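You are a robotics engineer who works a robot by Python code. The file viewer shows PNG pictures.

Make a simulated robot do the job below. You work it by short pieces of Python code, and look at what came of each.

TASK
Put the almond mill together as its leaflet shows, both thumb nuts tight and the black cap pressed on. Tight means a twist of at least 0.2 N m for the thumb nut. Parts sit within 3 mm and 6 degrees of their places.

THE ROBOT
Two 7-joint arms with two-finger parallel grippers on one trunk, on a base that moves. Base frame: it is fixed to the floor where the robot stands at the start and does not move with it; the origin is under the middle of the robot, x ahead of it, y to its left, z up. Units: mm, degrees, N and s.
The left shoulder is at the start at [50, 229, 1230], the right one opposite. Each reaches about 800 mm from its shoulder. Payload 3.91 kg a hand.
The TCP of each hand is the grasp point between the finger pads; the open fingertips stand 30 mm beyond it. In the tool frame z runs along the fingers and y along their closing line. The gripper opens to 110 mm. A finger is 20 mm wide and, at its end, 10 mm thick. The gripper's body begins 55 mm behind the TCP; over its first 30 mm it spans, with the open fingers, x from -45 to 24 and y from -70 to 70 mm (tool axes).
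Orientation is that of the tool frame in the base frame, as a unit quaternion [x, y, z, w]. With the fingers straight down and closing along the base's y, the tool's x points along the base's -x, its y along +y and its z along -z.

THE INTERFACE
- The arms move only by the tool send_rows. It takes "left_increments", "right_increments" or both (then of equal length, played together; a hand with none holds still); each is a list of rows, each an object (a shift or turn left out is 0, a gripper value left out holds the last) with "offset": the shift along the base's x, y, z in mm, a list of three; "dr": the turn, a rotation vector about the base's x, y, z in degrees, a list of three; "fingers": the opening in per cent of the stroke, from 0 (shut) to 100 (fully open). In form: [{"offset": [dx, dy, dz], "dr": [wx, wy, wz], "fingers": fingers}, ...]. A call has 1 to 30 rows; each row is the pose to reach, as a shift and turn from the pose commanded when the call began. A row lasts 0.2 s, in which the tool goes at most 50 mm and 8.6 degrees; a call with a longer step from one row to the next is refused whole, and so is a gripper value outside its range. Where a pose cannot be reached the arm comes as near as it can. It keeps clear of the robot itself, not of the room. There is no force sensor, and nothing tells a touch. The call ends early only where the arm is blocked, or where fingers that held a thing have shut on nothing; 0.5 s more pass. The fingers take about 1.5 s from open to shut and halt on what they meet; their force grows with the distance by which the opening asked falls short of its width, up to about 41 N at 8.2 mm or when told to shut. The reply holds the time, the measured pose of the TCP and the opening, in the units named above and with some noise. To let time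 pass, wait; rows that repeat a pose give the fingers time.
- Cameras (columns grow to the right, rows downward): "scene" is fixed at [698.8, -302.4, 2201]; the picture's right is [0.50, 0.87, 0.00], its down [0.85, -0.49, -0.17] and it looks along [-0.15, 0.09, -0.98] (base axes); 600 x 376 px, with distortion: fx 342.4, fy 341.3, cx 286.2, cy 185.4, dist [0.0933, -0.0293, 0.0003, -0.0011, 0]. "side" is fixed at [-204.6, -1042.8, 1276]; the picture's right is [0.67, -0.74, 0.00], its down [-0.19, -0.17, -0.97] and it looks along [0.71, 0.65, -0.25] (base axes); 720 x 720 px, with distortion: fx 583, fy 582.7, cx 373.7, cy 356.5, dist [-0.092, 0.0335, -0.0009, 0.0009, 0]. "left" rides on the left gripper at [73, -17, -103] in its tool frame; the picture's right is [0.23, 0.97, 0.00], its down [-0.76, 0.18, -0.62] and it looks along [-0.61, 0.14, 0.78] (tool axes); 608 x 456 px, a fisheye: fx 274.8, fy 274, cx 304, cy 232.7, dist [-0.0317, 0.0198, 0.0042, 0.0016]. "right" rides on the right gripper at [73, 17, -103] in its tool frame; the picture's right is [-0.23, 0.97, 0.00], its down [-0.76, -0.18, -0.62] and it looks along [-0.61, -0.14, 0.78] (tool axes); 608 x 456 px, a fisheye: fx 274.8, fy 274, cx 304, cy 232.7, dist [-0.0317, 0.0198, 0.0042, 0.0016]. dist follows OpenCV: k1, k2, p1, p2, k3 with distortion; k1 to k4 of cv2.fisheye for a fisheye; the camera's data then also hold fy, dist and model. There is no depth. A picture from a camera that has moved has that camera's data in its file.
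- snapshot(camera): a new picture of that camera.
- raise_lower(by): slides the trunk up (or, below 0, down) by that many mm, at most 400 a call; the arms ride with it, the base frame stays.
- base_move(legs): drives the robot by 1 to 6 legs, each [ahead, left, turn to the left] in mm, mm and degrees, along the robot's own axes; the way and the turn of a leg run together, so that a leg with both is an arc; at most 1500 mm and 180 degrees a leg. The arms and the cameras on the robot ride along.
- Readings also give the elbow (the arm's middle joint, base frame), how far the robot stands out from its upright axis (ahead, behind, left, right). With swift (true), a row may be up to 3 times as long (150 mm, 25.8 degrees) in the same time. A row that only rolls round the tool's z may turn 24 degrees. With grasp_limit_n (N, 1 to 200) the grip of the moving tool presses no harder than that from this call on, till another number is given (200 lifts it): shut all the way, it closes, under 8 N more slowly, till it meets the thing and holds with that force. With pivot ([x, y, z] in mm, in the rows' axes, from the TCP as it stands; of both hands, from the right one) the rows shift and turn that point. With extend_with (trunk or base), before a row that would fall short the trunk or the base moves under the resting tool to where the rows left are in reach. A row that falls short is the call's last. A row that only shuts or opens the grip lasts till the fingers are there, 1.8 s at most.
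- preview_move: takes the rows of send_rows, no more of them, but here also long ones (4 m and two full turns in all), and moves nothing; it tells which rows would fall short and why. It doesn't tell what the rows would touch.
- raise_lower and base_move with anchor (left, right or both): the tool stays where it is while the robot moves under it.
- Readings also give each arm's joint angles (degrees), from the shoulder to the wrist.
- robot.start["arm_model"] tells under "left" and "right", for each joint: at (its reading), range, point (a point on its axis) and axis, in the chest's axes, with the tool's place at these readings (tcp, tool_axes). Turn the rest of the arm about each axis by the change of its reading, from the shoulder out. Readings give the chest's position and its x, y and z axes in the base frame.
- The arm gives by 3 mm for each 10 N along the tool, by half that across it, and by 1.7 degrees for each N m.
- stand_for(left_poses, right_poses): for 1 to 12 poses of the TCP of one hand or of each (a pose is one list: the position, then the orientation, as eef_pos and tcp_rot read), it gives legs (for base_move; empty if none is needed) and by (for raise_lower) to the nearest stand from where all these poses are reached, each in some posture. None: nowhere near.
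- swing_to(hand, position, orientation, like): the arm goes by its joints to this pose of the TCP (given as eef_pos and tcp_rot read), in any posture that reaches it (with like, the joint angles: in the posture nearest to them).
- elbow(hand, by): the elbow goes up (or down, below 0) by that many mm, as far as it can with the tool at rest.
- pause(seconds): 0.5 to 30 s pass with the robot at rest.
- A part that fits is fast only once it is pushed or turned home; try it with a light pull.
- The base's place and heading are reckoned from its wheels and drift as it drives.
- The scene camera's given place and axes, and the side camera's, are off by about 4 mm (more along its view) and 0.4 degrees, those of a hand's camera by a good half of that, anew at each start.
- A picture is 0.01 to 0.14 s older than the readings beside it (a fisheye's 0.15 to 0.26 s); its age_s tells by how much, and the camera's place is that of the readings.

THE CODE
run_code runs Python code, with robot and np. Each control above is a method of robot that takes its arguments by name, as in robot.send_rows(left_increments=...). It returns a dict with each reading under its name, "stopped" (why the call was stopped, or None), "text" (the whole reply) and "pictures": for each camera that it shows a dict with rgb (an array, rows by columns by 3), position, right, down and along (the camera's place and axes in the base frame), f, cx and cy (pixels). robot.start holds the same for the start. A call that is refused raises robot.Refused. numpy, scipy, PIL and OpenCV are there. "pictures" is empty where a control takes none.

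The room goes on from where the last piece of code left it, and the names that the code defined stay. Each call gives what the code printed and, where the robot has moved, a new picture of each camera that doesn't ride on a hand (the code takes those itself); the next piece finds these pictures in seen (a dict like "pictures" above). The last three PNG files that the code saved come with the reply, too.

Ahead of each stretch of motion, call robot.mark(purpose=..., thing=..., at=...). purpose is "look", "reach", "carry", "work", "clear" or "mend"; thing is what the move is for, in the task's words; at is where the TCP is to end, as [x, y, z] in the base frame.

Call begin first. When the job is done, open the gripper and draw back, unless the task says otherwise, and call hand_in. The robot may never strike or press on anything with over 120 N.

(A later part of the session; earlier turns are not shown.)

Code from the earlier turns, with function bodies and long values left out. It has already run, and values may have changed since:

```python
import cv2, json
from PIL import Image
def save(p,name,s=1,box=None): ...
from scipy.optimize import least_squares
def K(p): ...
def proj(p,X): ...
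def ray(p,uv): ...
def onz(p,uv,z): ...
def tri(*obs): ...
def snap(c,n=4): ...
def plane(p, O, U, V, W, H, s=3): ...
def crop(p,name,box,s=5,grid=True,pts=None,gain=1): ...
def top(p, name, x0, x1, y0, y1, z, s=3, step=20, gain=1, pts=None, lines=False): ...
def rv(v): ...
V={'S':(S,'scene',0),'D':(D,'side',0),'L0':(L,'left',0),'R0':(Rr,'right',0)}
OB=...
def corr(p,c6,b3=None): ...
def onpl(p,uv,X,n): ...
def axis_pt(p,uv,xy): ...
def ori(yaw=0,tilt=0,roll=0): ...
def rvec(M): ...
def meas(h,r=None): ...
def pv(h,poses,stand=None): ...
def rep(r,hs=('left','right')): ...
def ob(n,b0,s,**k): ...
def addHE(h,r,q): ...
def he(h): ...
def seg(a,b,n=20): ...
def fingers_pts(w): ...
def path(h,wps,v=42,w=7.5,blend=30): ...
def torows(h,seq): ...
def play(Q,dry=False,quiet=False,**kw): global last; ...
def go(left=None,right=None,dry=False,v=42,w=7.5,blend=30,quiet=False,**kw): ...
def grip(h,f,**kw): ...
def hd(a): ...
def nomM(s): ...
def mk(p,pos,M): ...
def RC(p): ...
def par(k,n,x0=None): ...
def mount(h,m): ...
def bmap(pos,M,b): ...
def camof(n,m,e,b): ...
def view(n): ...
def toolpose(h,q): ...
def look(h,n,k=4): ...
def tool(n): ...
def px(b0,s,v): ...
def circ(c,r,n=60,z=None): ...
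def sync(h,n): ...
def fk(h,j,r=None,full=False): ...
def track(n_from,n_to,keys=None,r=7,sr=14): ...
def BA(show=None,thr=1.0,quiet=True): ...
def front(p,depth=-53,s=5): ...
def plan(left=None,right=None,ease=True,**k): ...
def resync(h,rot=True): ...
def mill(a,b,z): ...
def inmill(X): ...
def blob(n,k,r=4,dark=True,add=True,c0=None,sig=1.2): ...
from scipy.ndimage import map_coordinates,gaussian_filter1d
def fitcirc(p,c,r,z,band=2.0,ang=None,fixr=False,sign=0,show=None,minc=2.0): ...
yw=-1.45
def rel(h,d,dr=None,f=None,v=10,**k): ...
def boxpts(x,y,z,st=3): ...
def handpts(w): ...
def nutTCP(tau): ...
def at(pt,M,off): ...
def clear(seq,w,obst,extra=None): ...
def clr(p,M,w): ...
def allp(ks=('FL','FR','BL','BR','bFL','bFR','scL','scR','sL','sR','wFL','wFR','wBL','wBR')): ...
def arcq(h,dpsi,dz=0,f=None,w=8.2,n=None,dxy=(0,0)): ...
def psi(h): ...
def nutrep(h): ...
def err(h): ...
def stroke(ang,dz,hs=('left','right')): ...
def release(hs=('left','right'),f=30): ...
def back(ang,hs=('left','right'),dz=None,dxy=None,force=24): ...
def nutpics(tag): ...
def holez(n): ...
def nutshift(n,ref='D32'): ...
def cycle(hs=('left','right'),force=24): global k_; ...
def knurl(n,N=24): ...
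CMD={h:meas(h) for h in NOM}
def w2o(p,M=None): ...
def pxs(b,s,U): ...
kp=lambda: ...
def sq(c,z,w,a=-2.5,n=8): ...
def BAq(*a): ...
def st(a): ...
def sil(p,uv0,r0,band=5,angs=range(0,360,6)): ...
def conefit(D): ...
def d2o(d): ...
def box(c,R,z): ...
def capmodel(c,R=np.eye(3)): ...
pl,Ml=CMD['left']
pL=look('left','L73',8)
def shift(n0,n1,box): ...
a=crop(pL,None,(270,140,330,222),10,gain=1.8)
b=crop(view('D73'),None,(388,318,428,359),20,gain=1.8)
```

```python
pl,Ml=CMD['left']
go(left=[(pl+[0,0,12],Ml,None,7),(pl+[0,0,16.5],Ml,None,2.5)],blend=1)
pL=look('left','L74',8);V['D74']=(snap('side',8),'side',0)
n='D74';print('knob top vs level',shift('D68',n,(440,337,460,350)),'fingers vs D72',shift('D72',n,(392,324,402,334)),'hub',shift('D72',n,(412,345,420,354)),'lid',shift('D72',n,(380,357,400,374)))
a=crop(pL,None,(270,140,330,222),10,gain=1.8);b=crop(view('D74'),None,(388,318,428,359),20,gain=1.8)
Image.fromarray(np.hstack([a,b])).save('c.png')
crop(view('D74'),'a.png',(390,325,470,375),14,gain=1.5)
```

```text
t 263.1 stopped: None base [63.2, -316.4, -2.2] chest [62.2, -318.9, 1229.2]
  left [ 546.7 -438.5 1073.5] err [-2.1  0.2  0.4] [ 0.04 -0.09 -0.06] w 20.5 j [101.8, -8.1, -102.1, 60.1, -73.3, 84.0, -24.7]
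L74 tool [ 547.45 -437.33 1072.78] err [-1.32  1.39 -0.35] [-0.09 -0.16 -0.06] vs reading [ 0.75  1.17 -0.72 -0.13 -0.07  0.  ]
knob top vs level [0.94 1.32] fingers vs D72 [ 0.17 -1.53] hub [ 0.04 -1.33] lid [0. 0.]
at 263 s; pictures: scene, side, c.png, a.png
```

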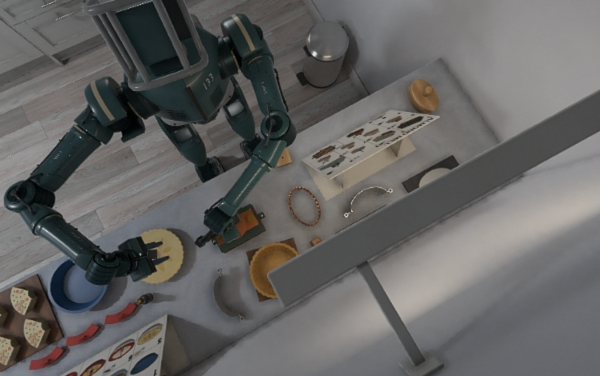

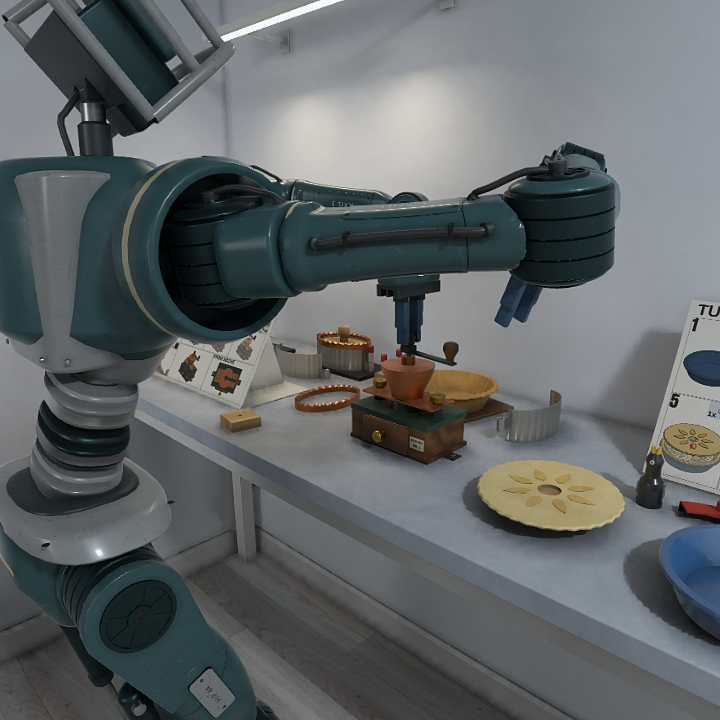

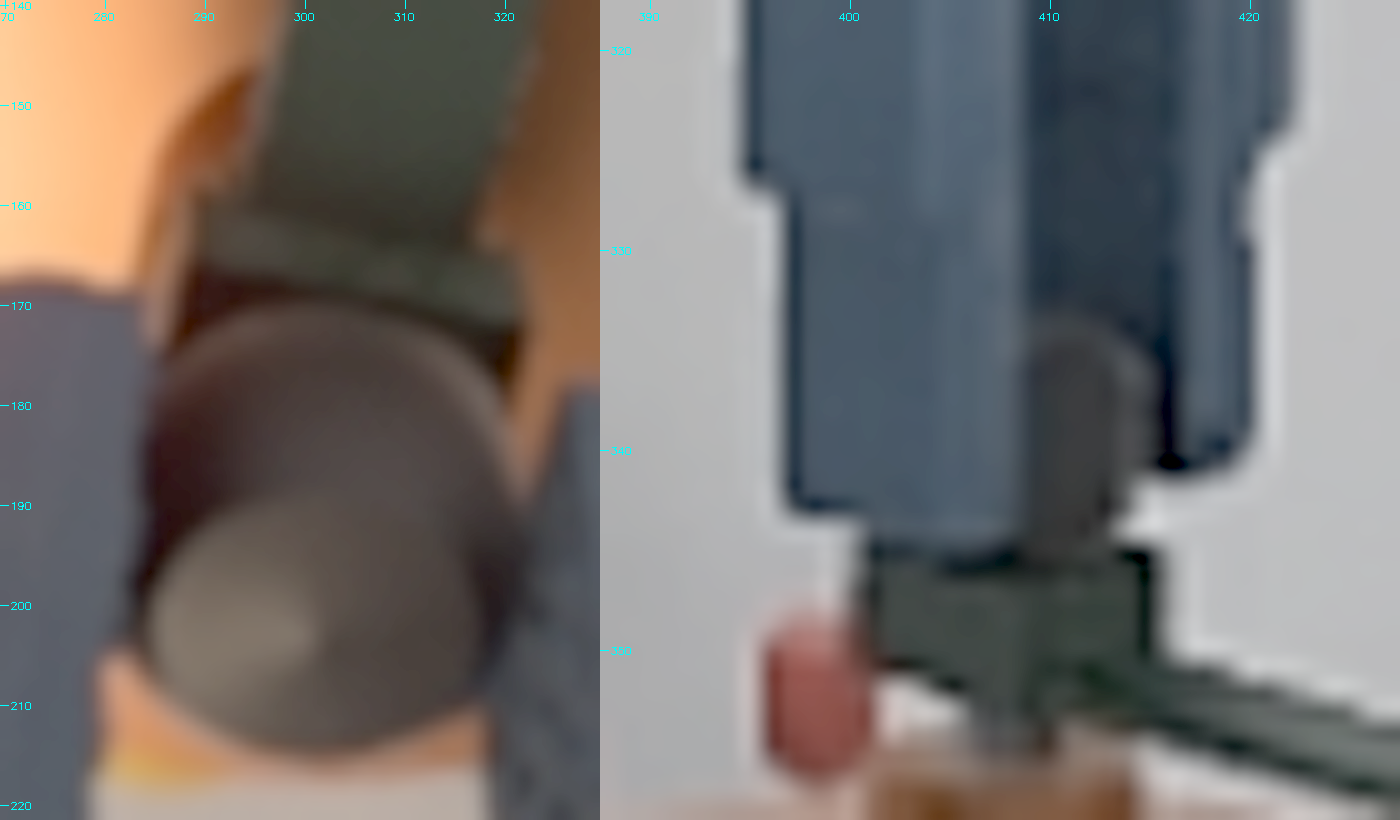

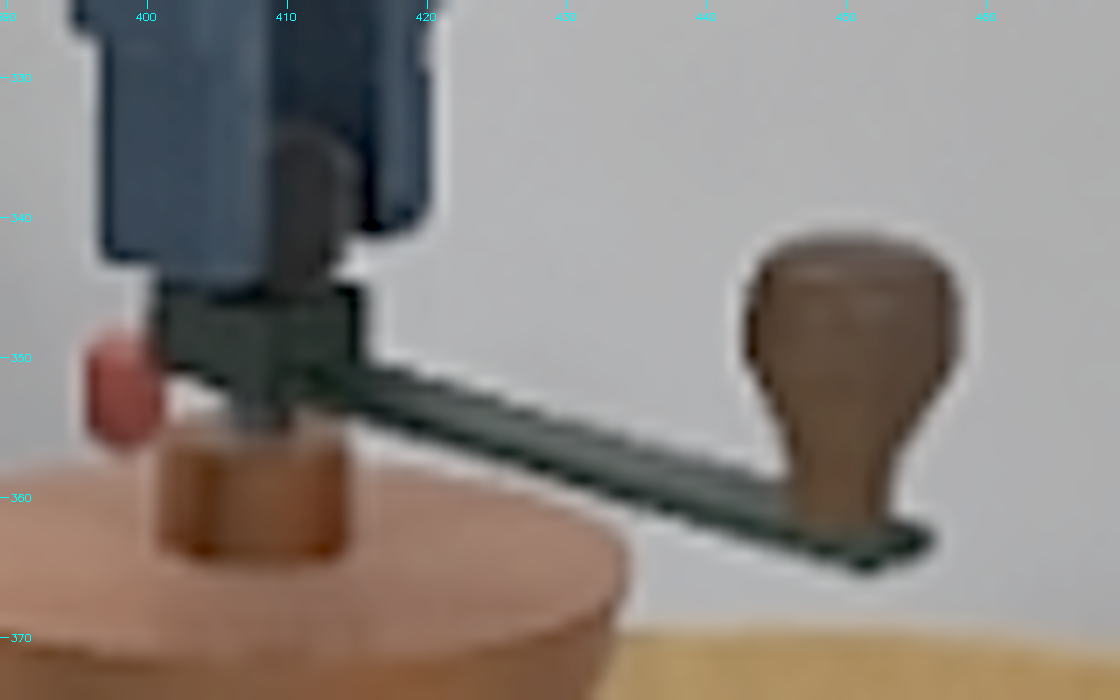

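```python
rel('left',[0.2,0,-3.8],v=3)
pl,Ml=CMD['left']
end=np.array([470,-260,1150.])
robot.mark(purpose='clear',thing='black cap',at=end.tolist())
grip('left',40)
pL=look('left','L75',8);V['D75']=(snap('side',8),'side',0)
go(left=[(pl+[0,0,65],Ml,None,25),(end,Ml,None,40)])
pL2=look('left','L76',8);pR=look('right','R76',4);V['D76']=(snap('side',8),'side',0);V['S76']=(snap('scene',8),'scene',0)
for n in('D75','D76'): print(n,'knob top vs level',shift('D68',n,(440,337,460,350)),'hub',shift('D72',n,(412,346,420,354)),'lid',shift('D72',n,(380,357,400,374)))
crop(pL,'b.png',(190,10,420,240),5,pts=kp(),gain=1.3)
crop(view('D76'),'a.png',(340,320,480,470),8,gain=1.3)
Image.fromarray(np.hstack([pL2['rgb'],pR['rgb']])).save('c.png')
```

```text
t 264.2 stopped: None base [63.2, -316.4, -2.2] chest [62.1, -318.9, 1229.3]
  left [ 547.7 -438.9 1070.3] err [-1.3 -0.2  1. ] [ 0.04 -0.09 -0.15] w 20.5 j [101.5, -8.2, -102.2, 59.9, -73.4, 83.8, -24.9]
t 265.0 stopped: None base [63.2, -316.4, -2.2] chest [62.0, -318.9, 1229.3]
  left [ 547.7 -439.  1070.4] err [-1.3 -0.3  1.1] [ 0.04 -0.09 -0.15] w 43.5 j [101.5, -8.2, -102.2, 59.9, -73.4, 83.8, -24.9]
L75 tool [ 547.75 -437.73 1069.87] err [-1.23  1.    0.54] [-0.09 -0.17 -0.11] vs reading [ 0.05  1.27 -0.53 -0.13 -0.08  0.03]
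t 267.5 stopped: None base [63.2, -316.4, -2.2] chest [62.1, -318.9, 1229.1]
  left [ 466.9 -258.7 1150.2] err [-3.1  1.3  0.2] [-0.04 -0.17 -0.06] w 43.5 j [115.6, 28.8, -99.4, 105.9, -68.0, 87.1, -16.1]
L76 tool [ 467.91 -258.96 1151.31] err [-2.09  1.04  1.31] [-0.01 -0.07 -0.14] vs reading [ 1.01 -0.26  1.11  0.04  0.09 -0.08]
R76 tool [ 514.62 -655.51 1139.16] err [-0.38 -0.51 -0.84] [-0.06 -0.17 -0.19] vs reading [-0.28 -0.91  1.86  0.03 -0.14 -0.13]
D75 knob top vs level [1.54 3.53] hub [0.4  0.32] lid [ 0.01 -0.  ]
D76 knob top vs level [1.57 3.69] hub [0.37 0.48] lid [0.01 0.02]
at 267 s; pictures: scene, side, b.png, a.png, c.png
```

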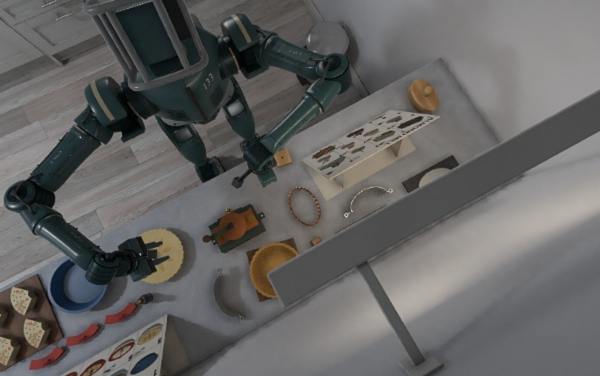

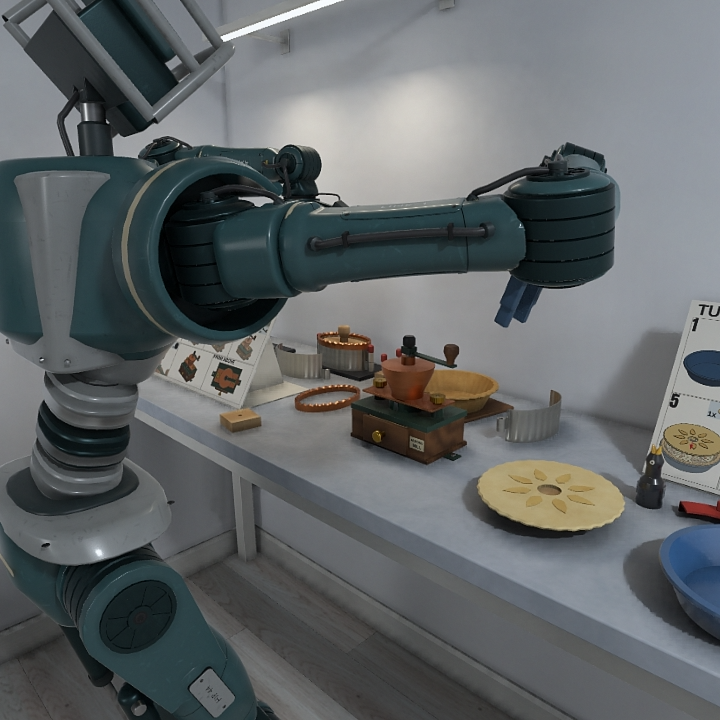

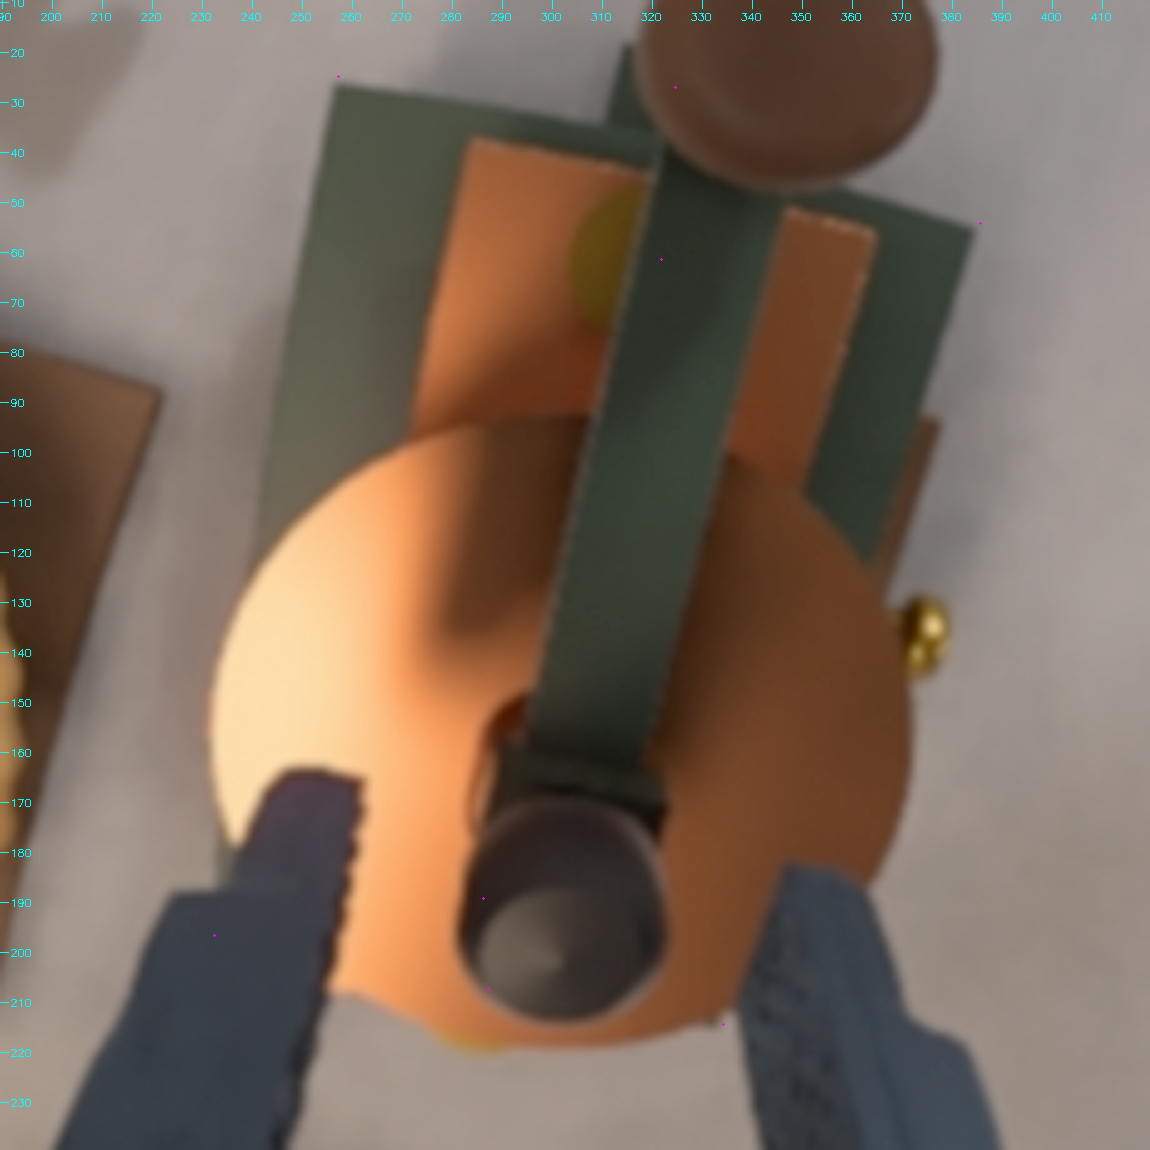

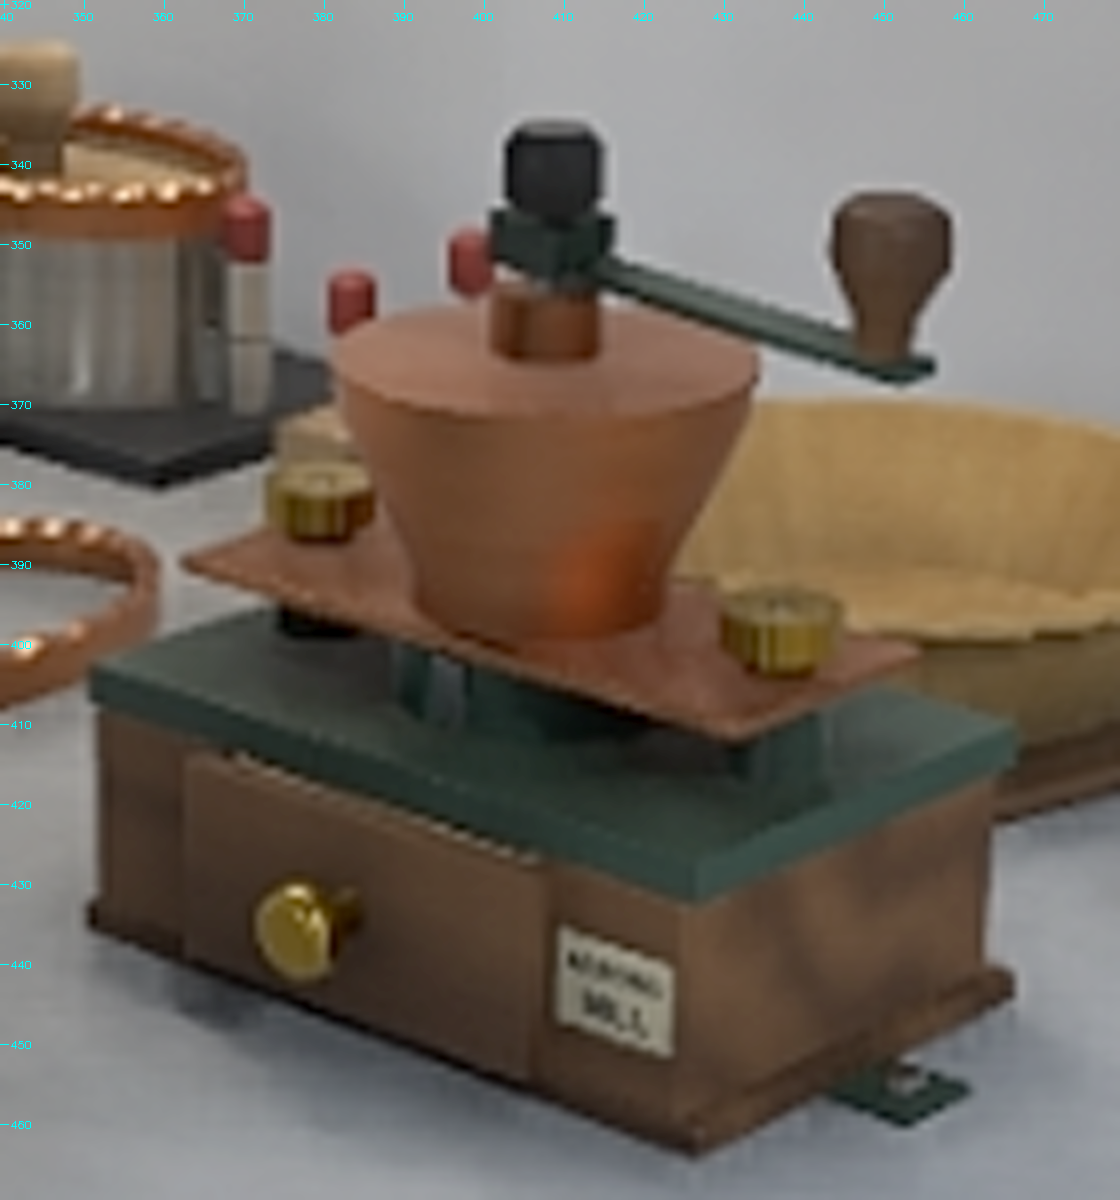

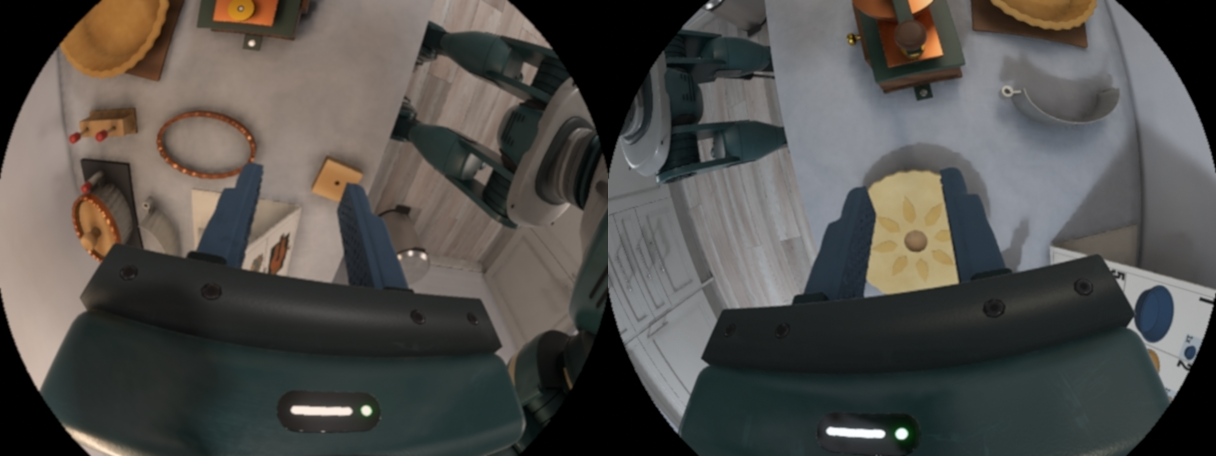

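```python
for i in range(2):
    last=robot.pause(seconds=3)
    n='D77%d'%i;V[n]=(snap('side',12),'side',0)
    print(n,'knob top vs level',shift('D68',n,(440,337,460,350)),'knob vs D76',shift('D76',n,(440,340,462,368)),'cap vs D76',shift('D76',n,(399,331,419,345)))
for n in('D69','D72','D73','D74','D75'): print(n,'knob vs D76',shift('D76',n,(440,340,462,362)))
ob('L75',(190,10),5,BR=(334,82),FR=(977,227))
ob('L73',(190,10),5)
OB.pop('L73',None)
BAq()
for n,uv in(('L70',(301.2,202.3)),('L71',(301.2,202.3)),('L72',(301.3,202.6)),('L75',(301.8,201.0))):
    print(n,onz(view(n),uv,tool(n)[0][2]-16).round(2))
print('cap top L73->L75',shift('L73','L75',(290,205,312,219)),'hub',shift('L73','L75',(286,155,326,172)),'lid',shift('L73','L75',(240,90,300,120)))
print('cap top L73->L74',shift('L73','L74',(290,205,312,216)),'hub',shift('L73','L74',(292,160,326,172)))
```

```text
D770 knob top vs level [1.57 3.69] knob vs D76 [-0. -0.] cap vs D76 [-0. -0.]
D771 knob top vs level [1.57 3.69] knob vs D76 [ 0. -0.] cap vs D76 [-0.  0.]
D69 knob vs D76 [-0.07  1.75]
D72 knob vs D76 [-0.64 -1.03]
D73 knob vs D76 [-0.69 -1.09]
D74 knob vs D76 [-0.56 -2.28]
D75 knob vs D76 [-0.02 -0.12]
cost 382.8
b3 [4.19 6.52 1.03] [0.26 0.28 0.08]

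L70 [ 551.29 -433.13 1068.62]
L71 [ 550.3  -432.38 1059.5 ]
L72 [ 551.81 -431.02 1054.09]
L75 [ 551.99 -432.36 1054.21]
cap top L73->L75 [ 0.9  -1.43] hub [ 0.56 -1.77] lid [-2.65  1.78]
cap top L73->L74 [0.   0.08] hub [0.17 0.06]
at 273 s; pictures: scene, side
```

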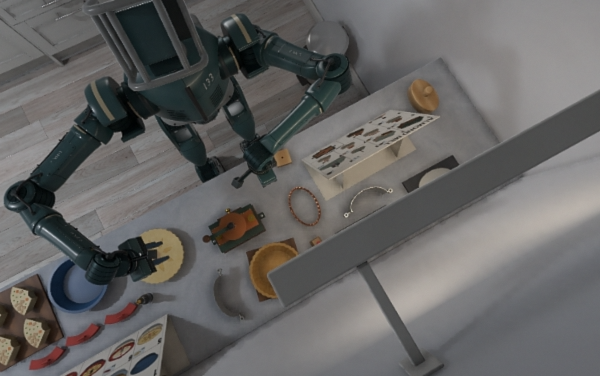

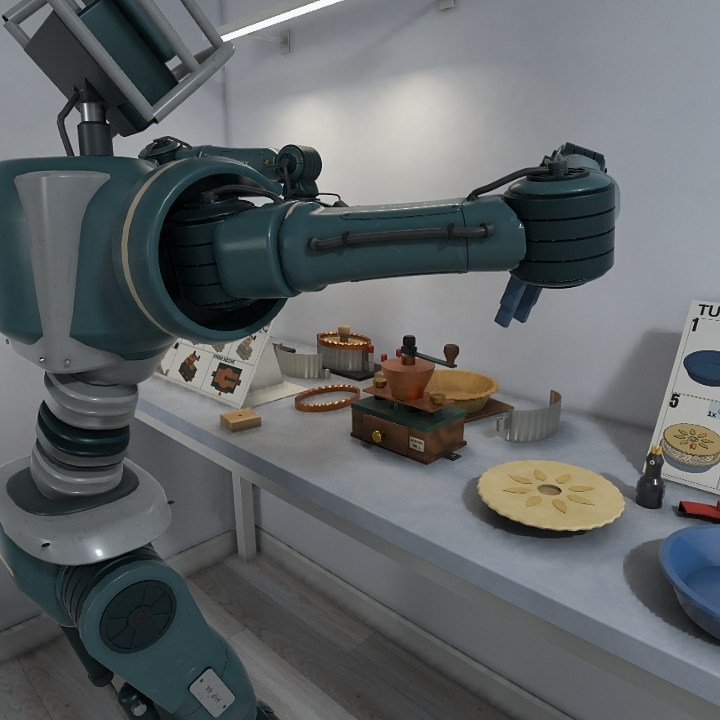

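```python
pD=view('D771')
def armslope(n):
    p=view(n);img=p['rgb'].astype(float).mean(2);out=[]
    return img
# model overlay of the crank at 4.3 deg droop
R=rv([4.3,0,0])@rv([0,0,-92.3]);c=np.array([552.2,-432.0,1023.0])
pts=np.vstack([np.linspace([10,-6,0],[96,-6,0],12),np.linspace([10,6,3.5],[96,6,3.5],12)])@R.T+c
crop(pD,'a.png',(390,325,470,375),14,gain=1.4,pts=pts)
pL=view('L75');img=pL['rgb'].astype(float);E=[]
for y in np.arange(-495,-448,3.):
    z=1026.5+(y+432)*np.tan(np.radians(4.3));xs=np.arange(540,563,.1);m=proj(pL,np.c_[xs,np.full(len(xs),y),np.full(len(xs),z)])
    g=gaussian_filter1d(map_coordinates(img[...,0],[m[:,1],m[:,0]],order=1),5,order=1);E.append((y,xs[np.argmin(g)],xs[np.argmax(g)]))
E=np.array(E);k=np.polyfit(E[:,0],E[:,1:].mean(1),1);print('crank heading',-90-np.degrees(np.arctan(k[0])),'mill',-90+yw)
Image.fromarray(np.vstack([V['S'][0]['rgb'],snap('scene',6)['rgb']])).resize((1200,1504),Image.BICUBIC).save('b.png')
Image.fromarray(np.vstack([V['D'][0]['rgb'][260:620],pD['rgb'][260:620]])).resize((1440,1440),Image.BICUBIC).save('c.png')
print('nuts vs after tightening',shift('D53','D771',(370,377,384,390)),shift('D53','D771',(427,392,447,406)),'drawer',shift('D53','D771',(368,426,388,446)))
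```

```text
crank heading -90.58978866249934 mill -91.45
nuts vs after tightening [0.06 0.13] [-0.07  0.07] drawer [ 0.09 -0.15]
at 273 s; pictures: a.png, b.png, c.png
```

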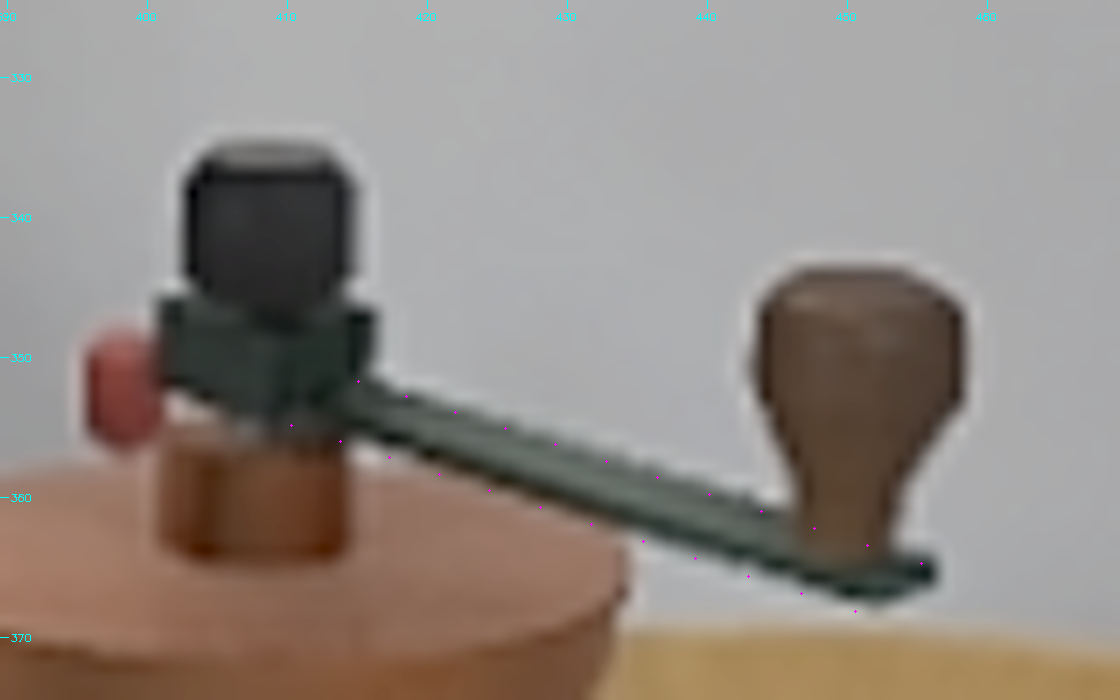

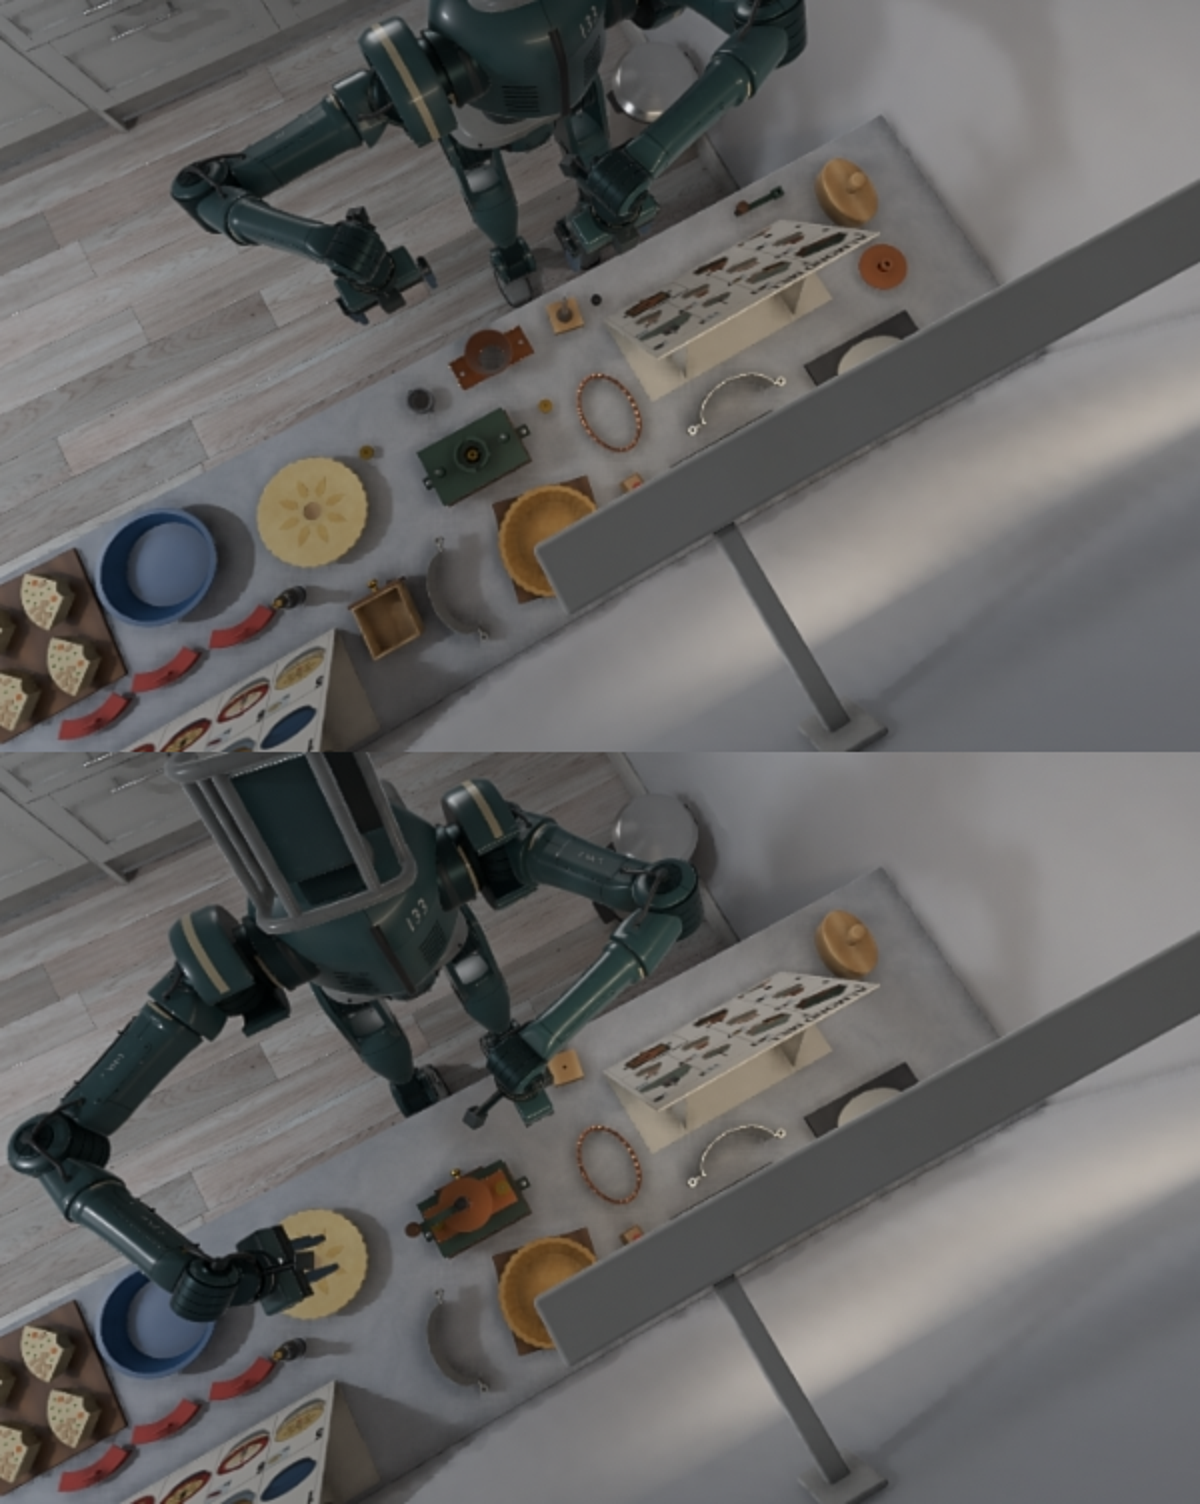

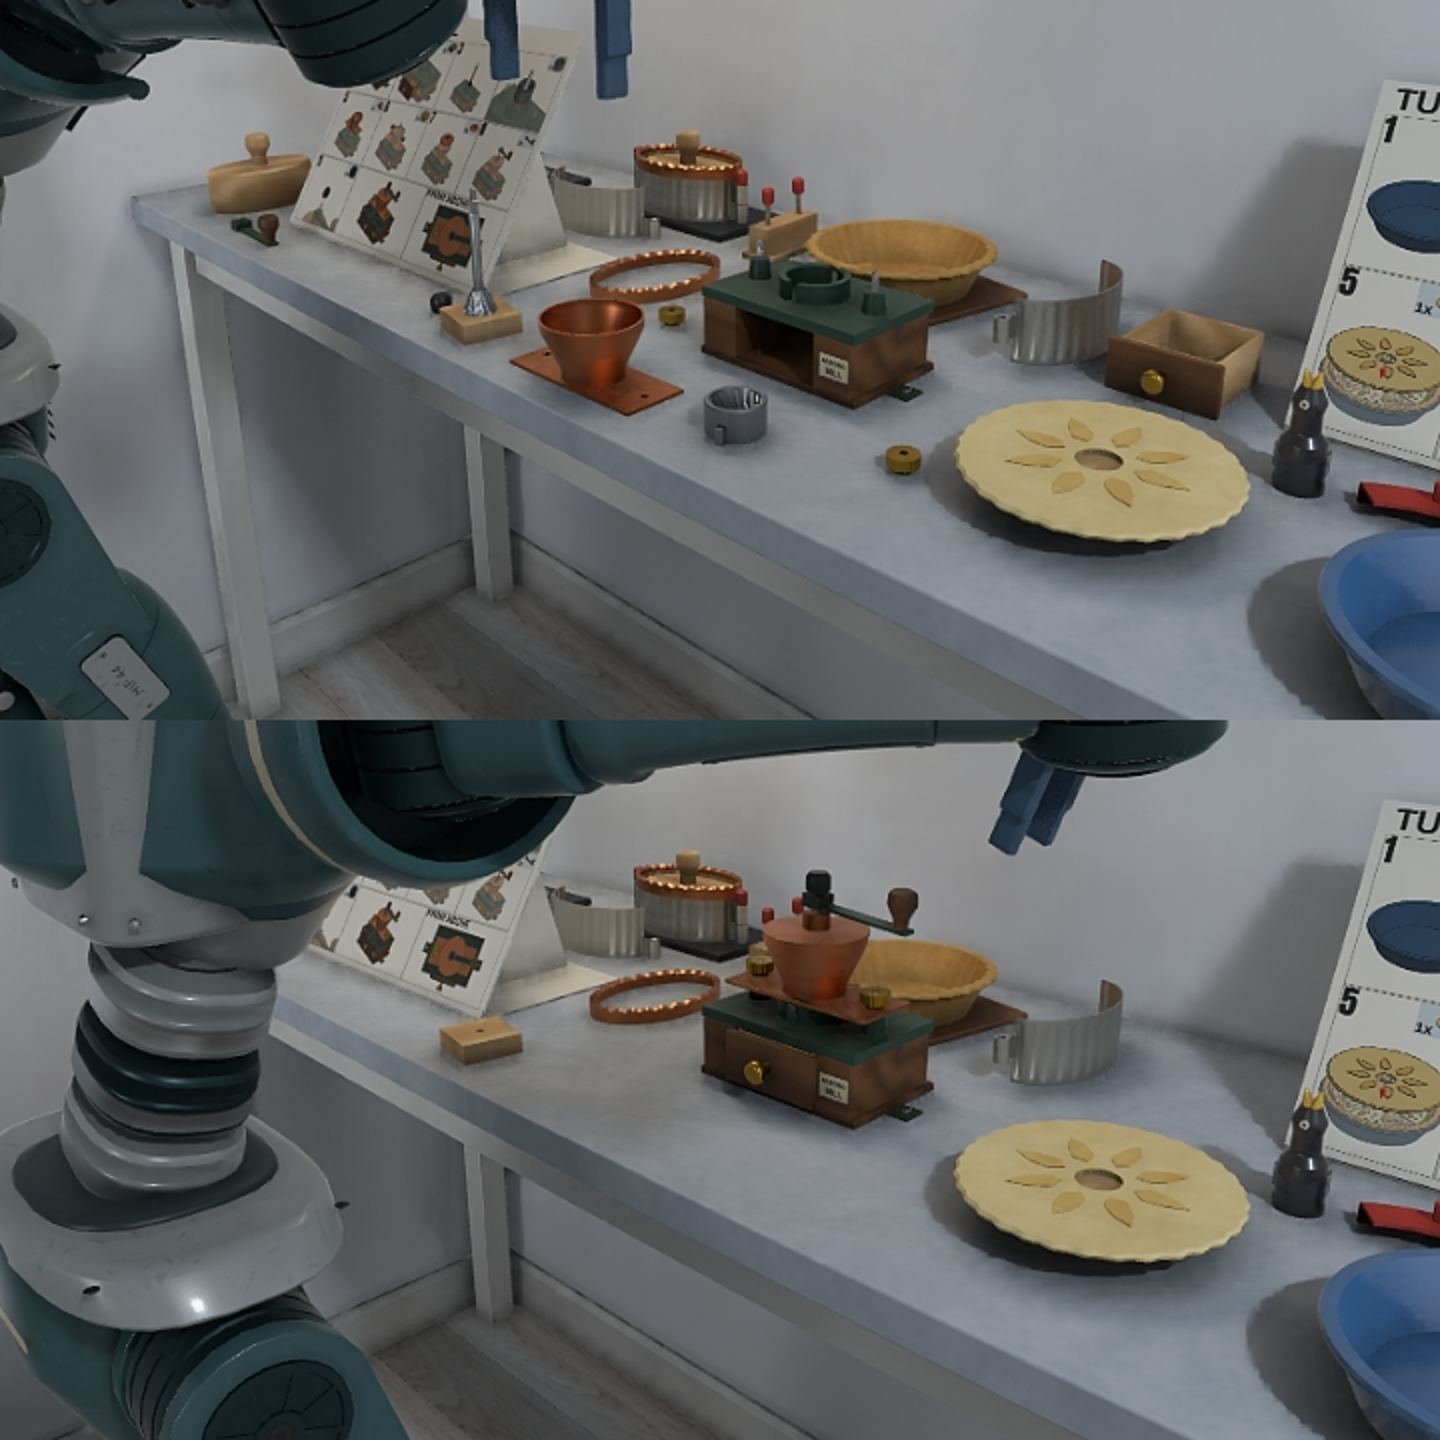

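Request:
hand_in()

```text
Handed in.
```

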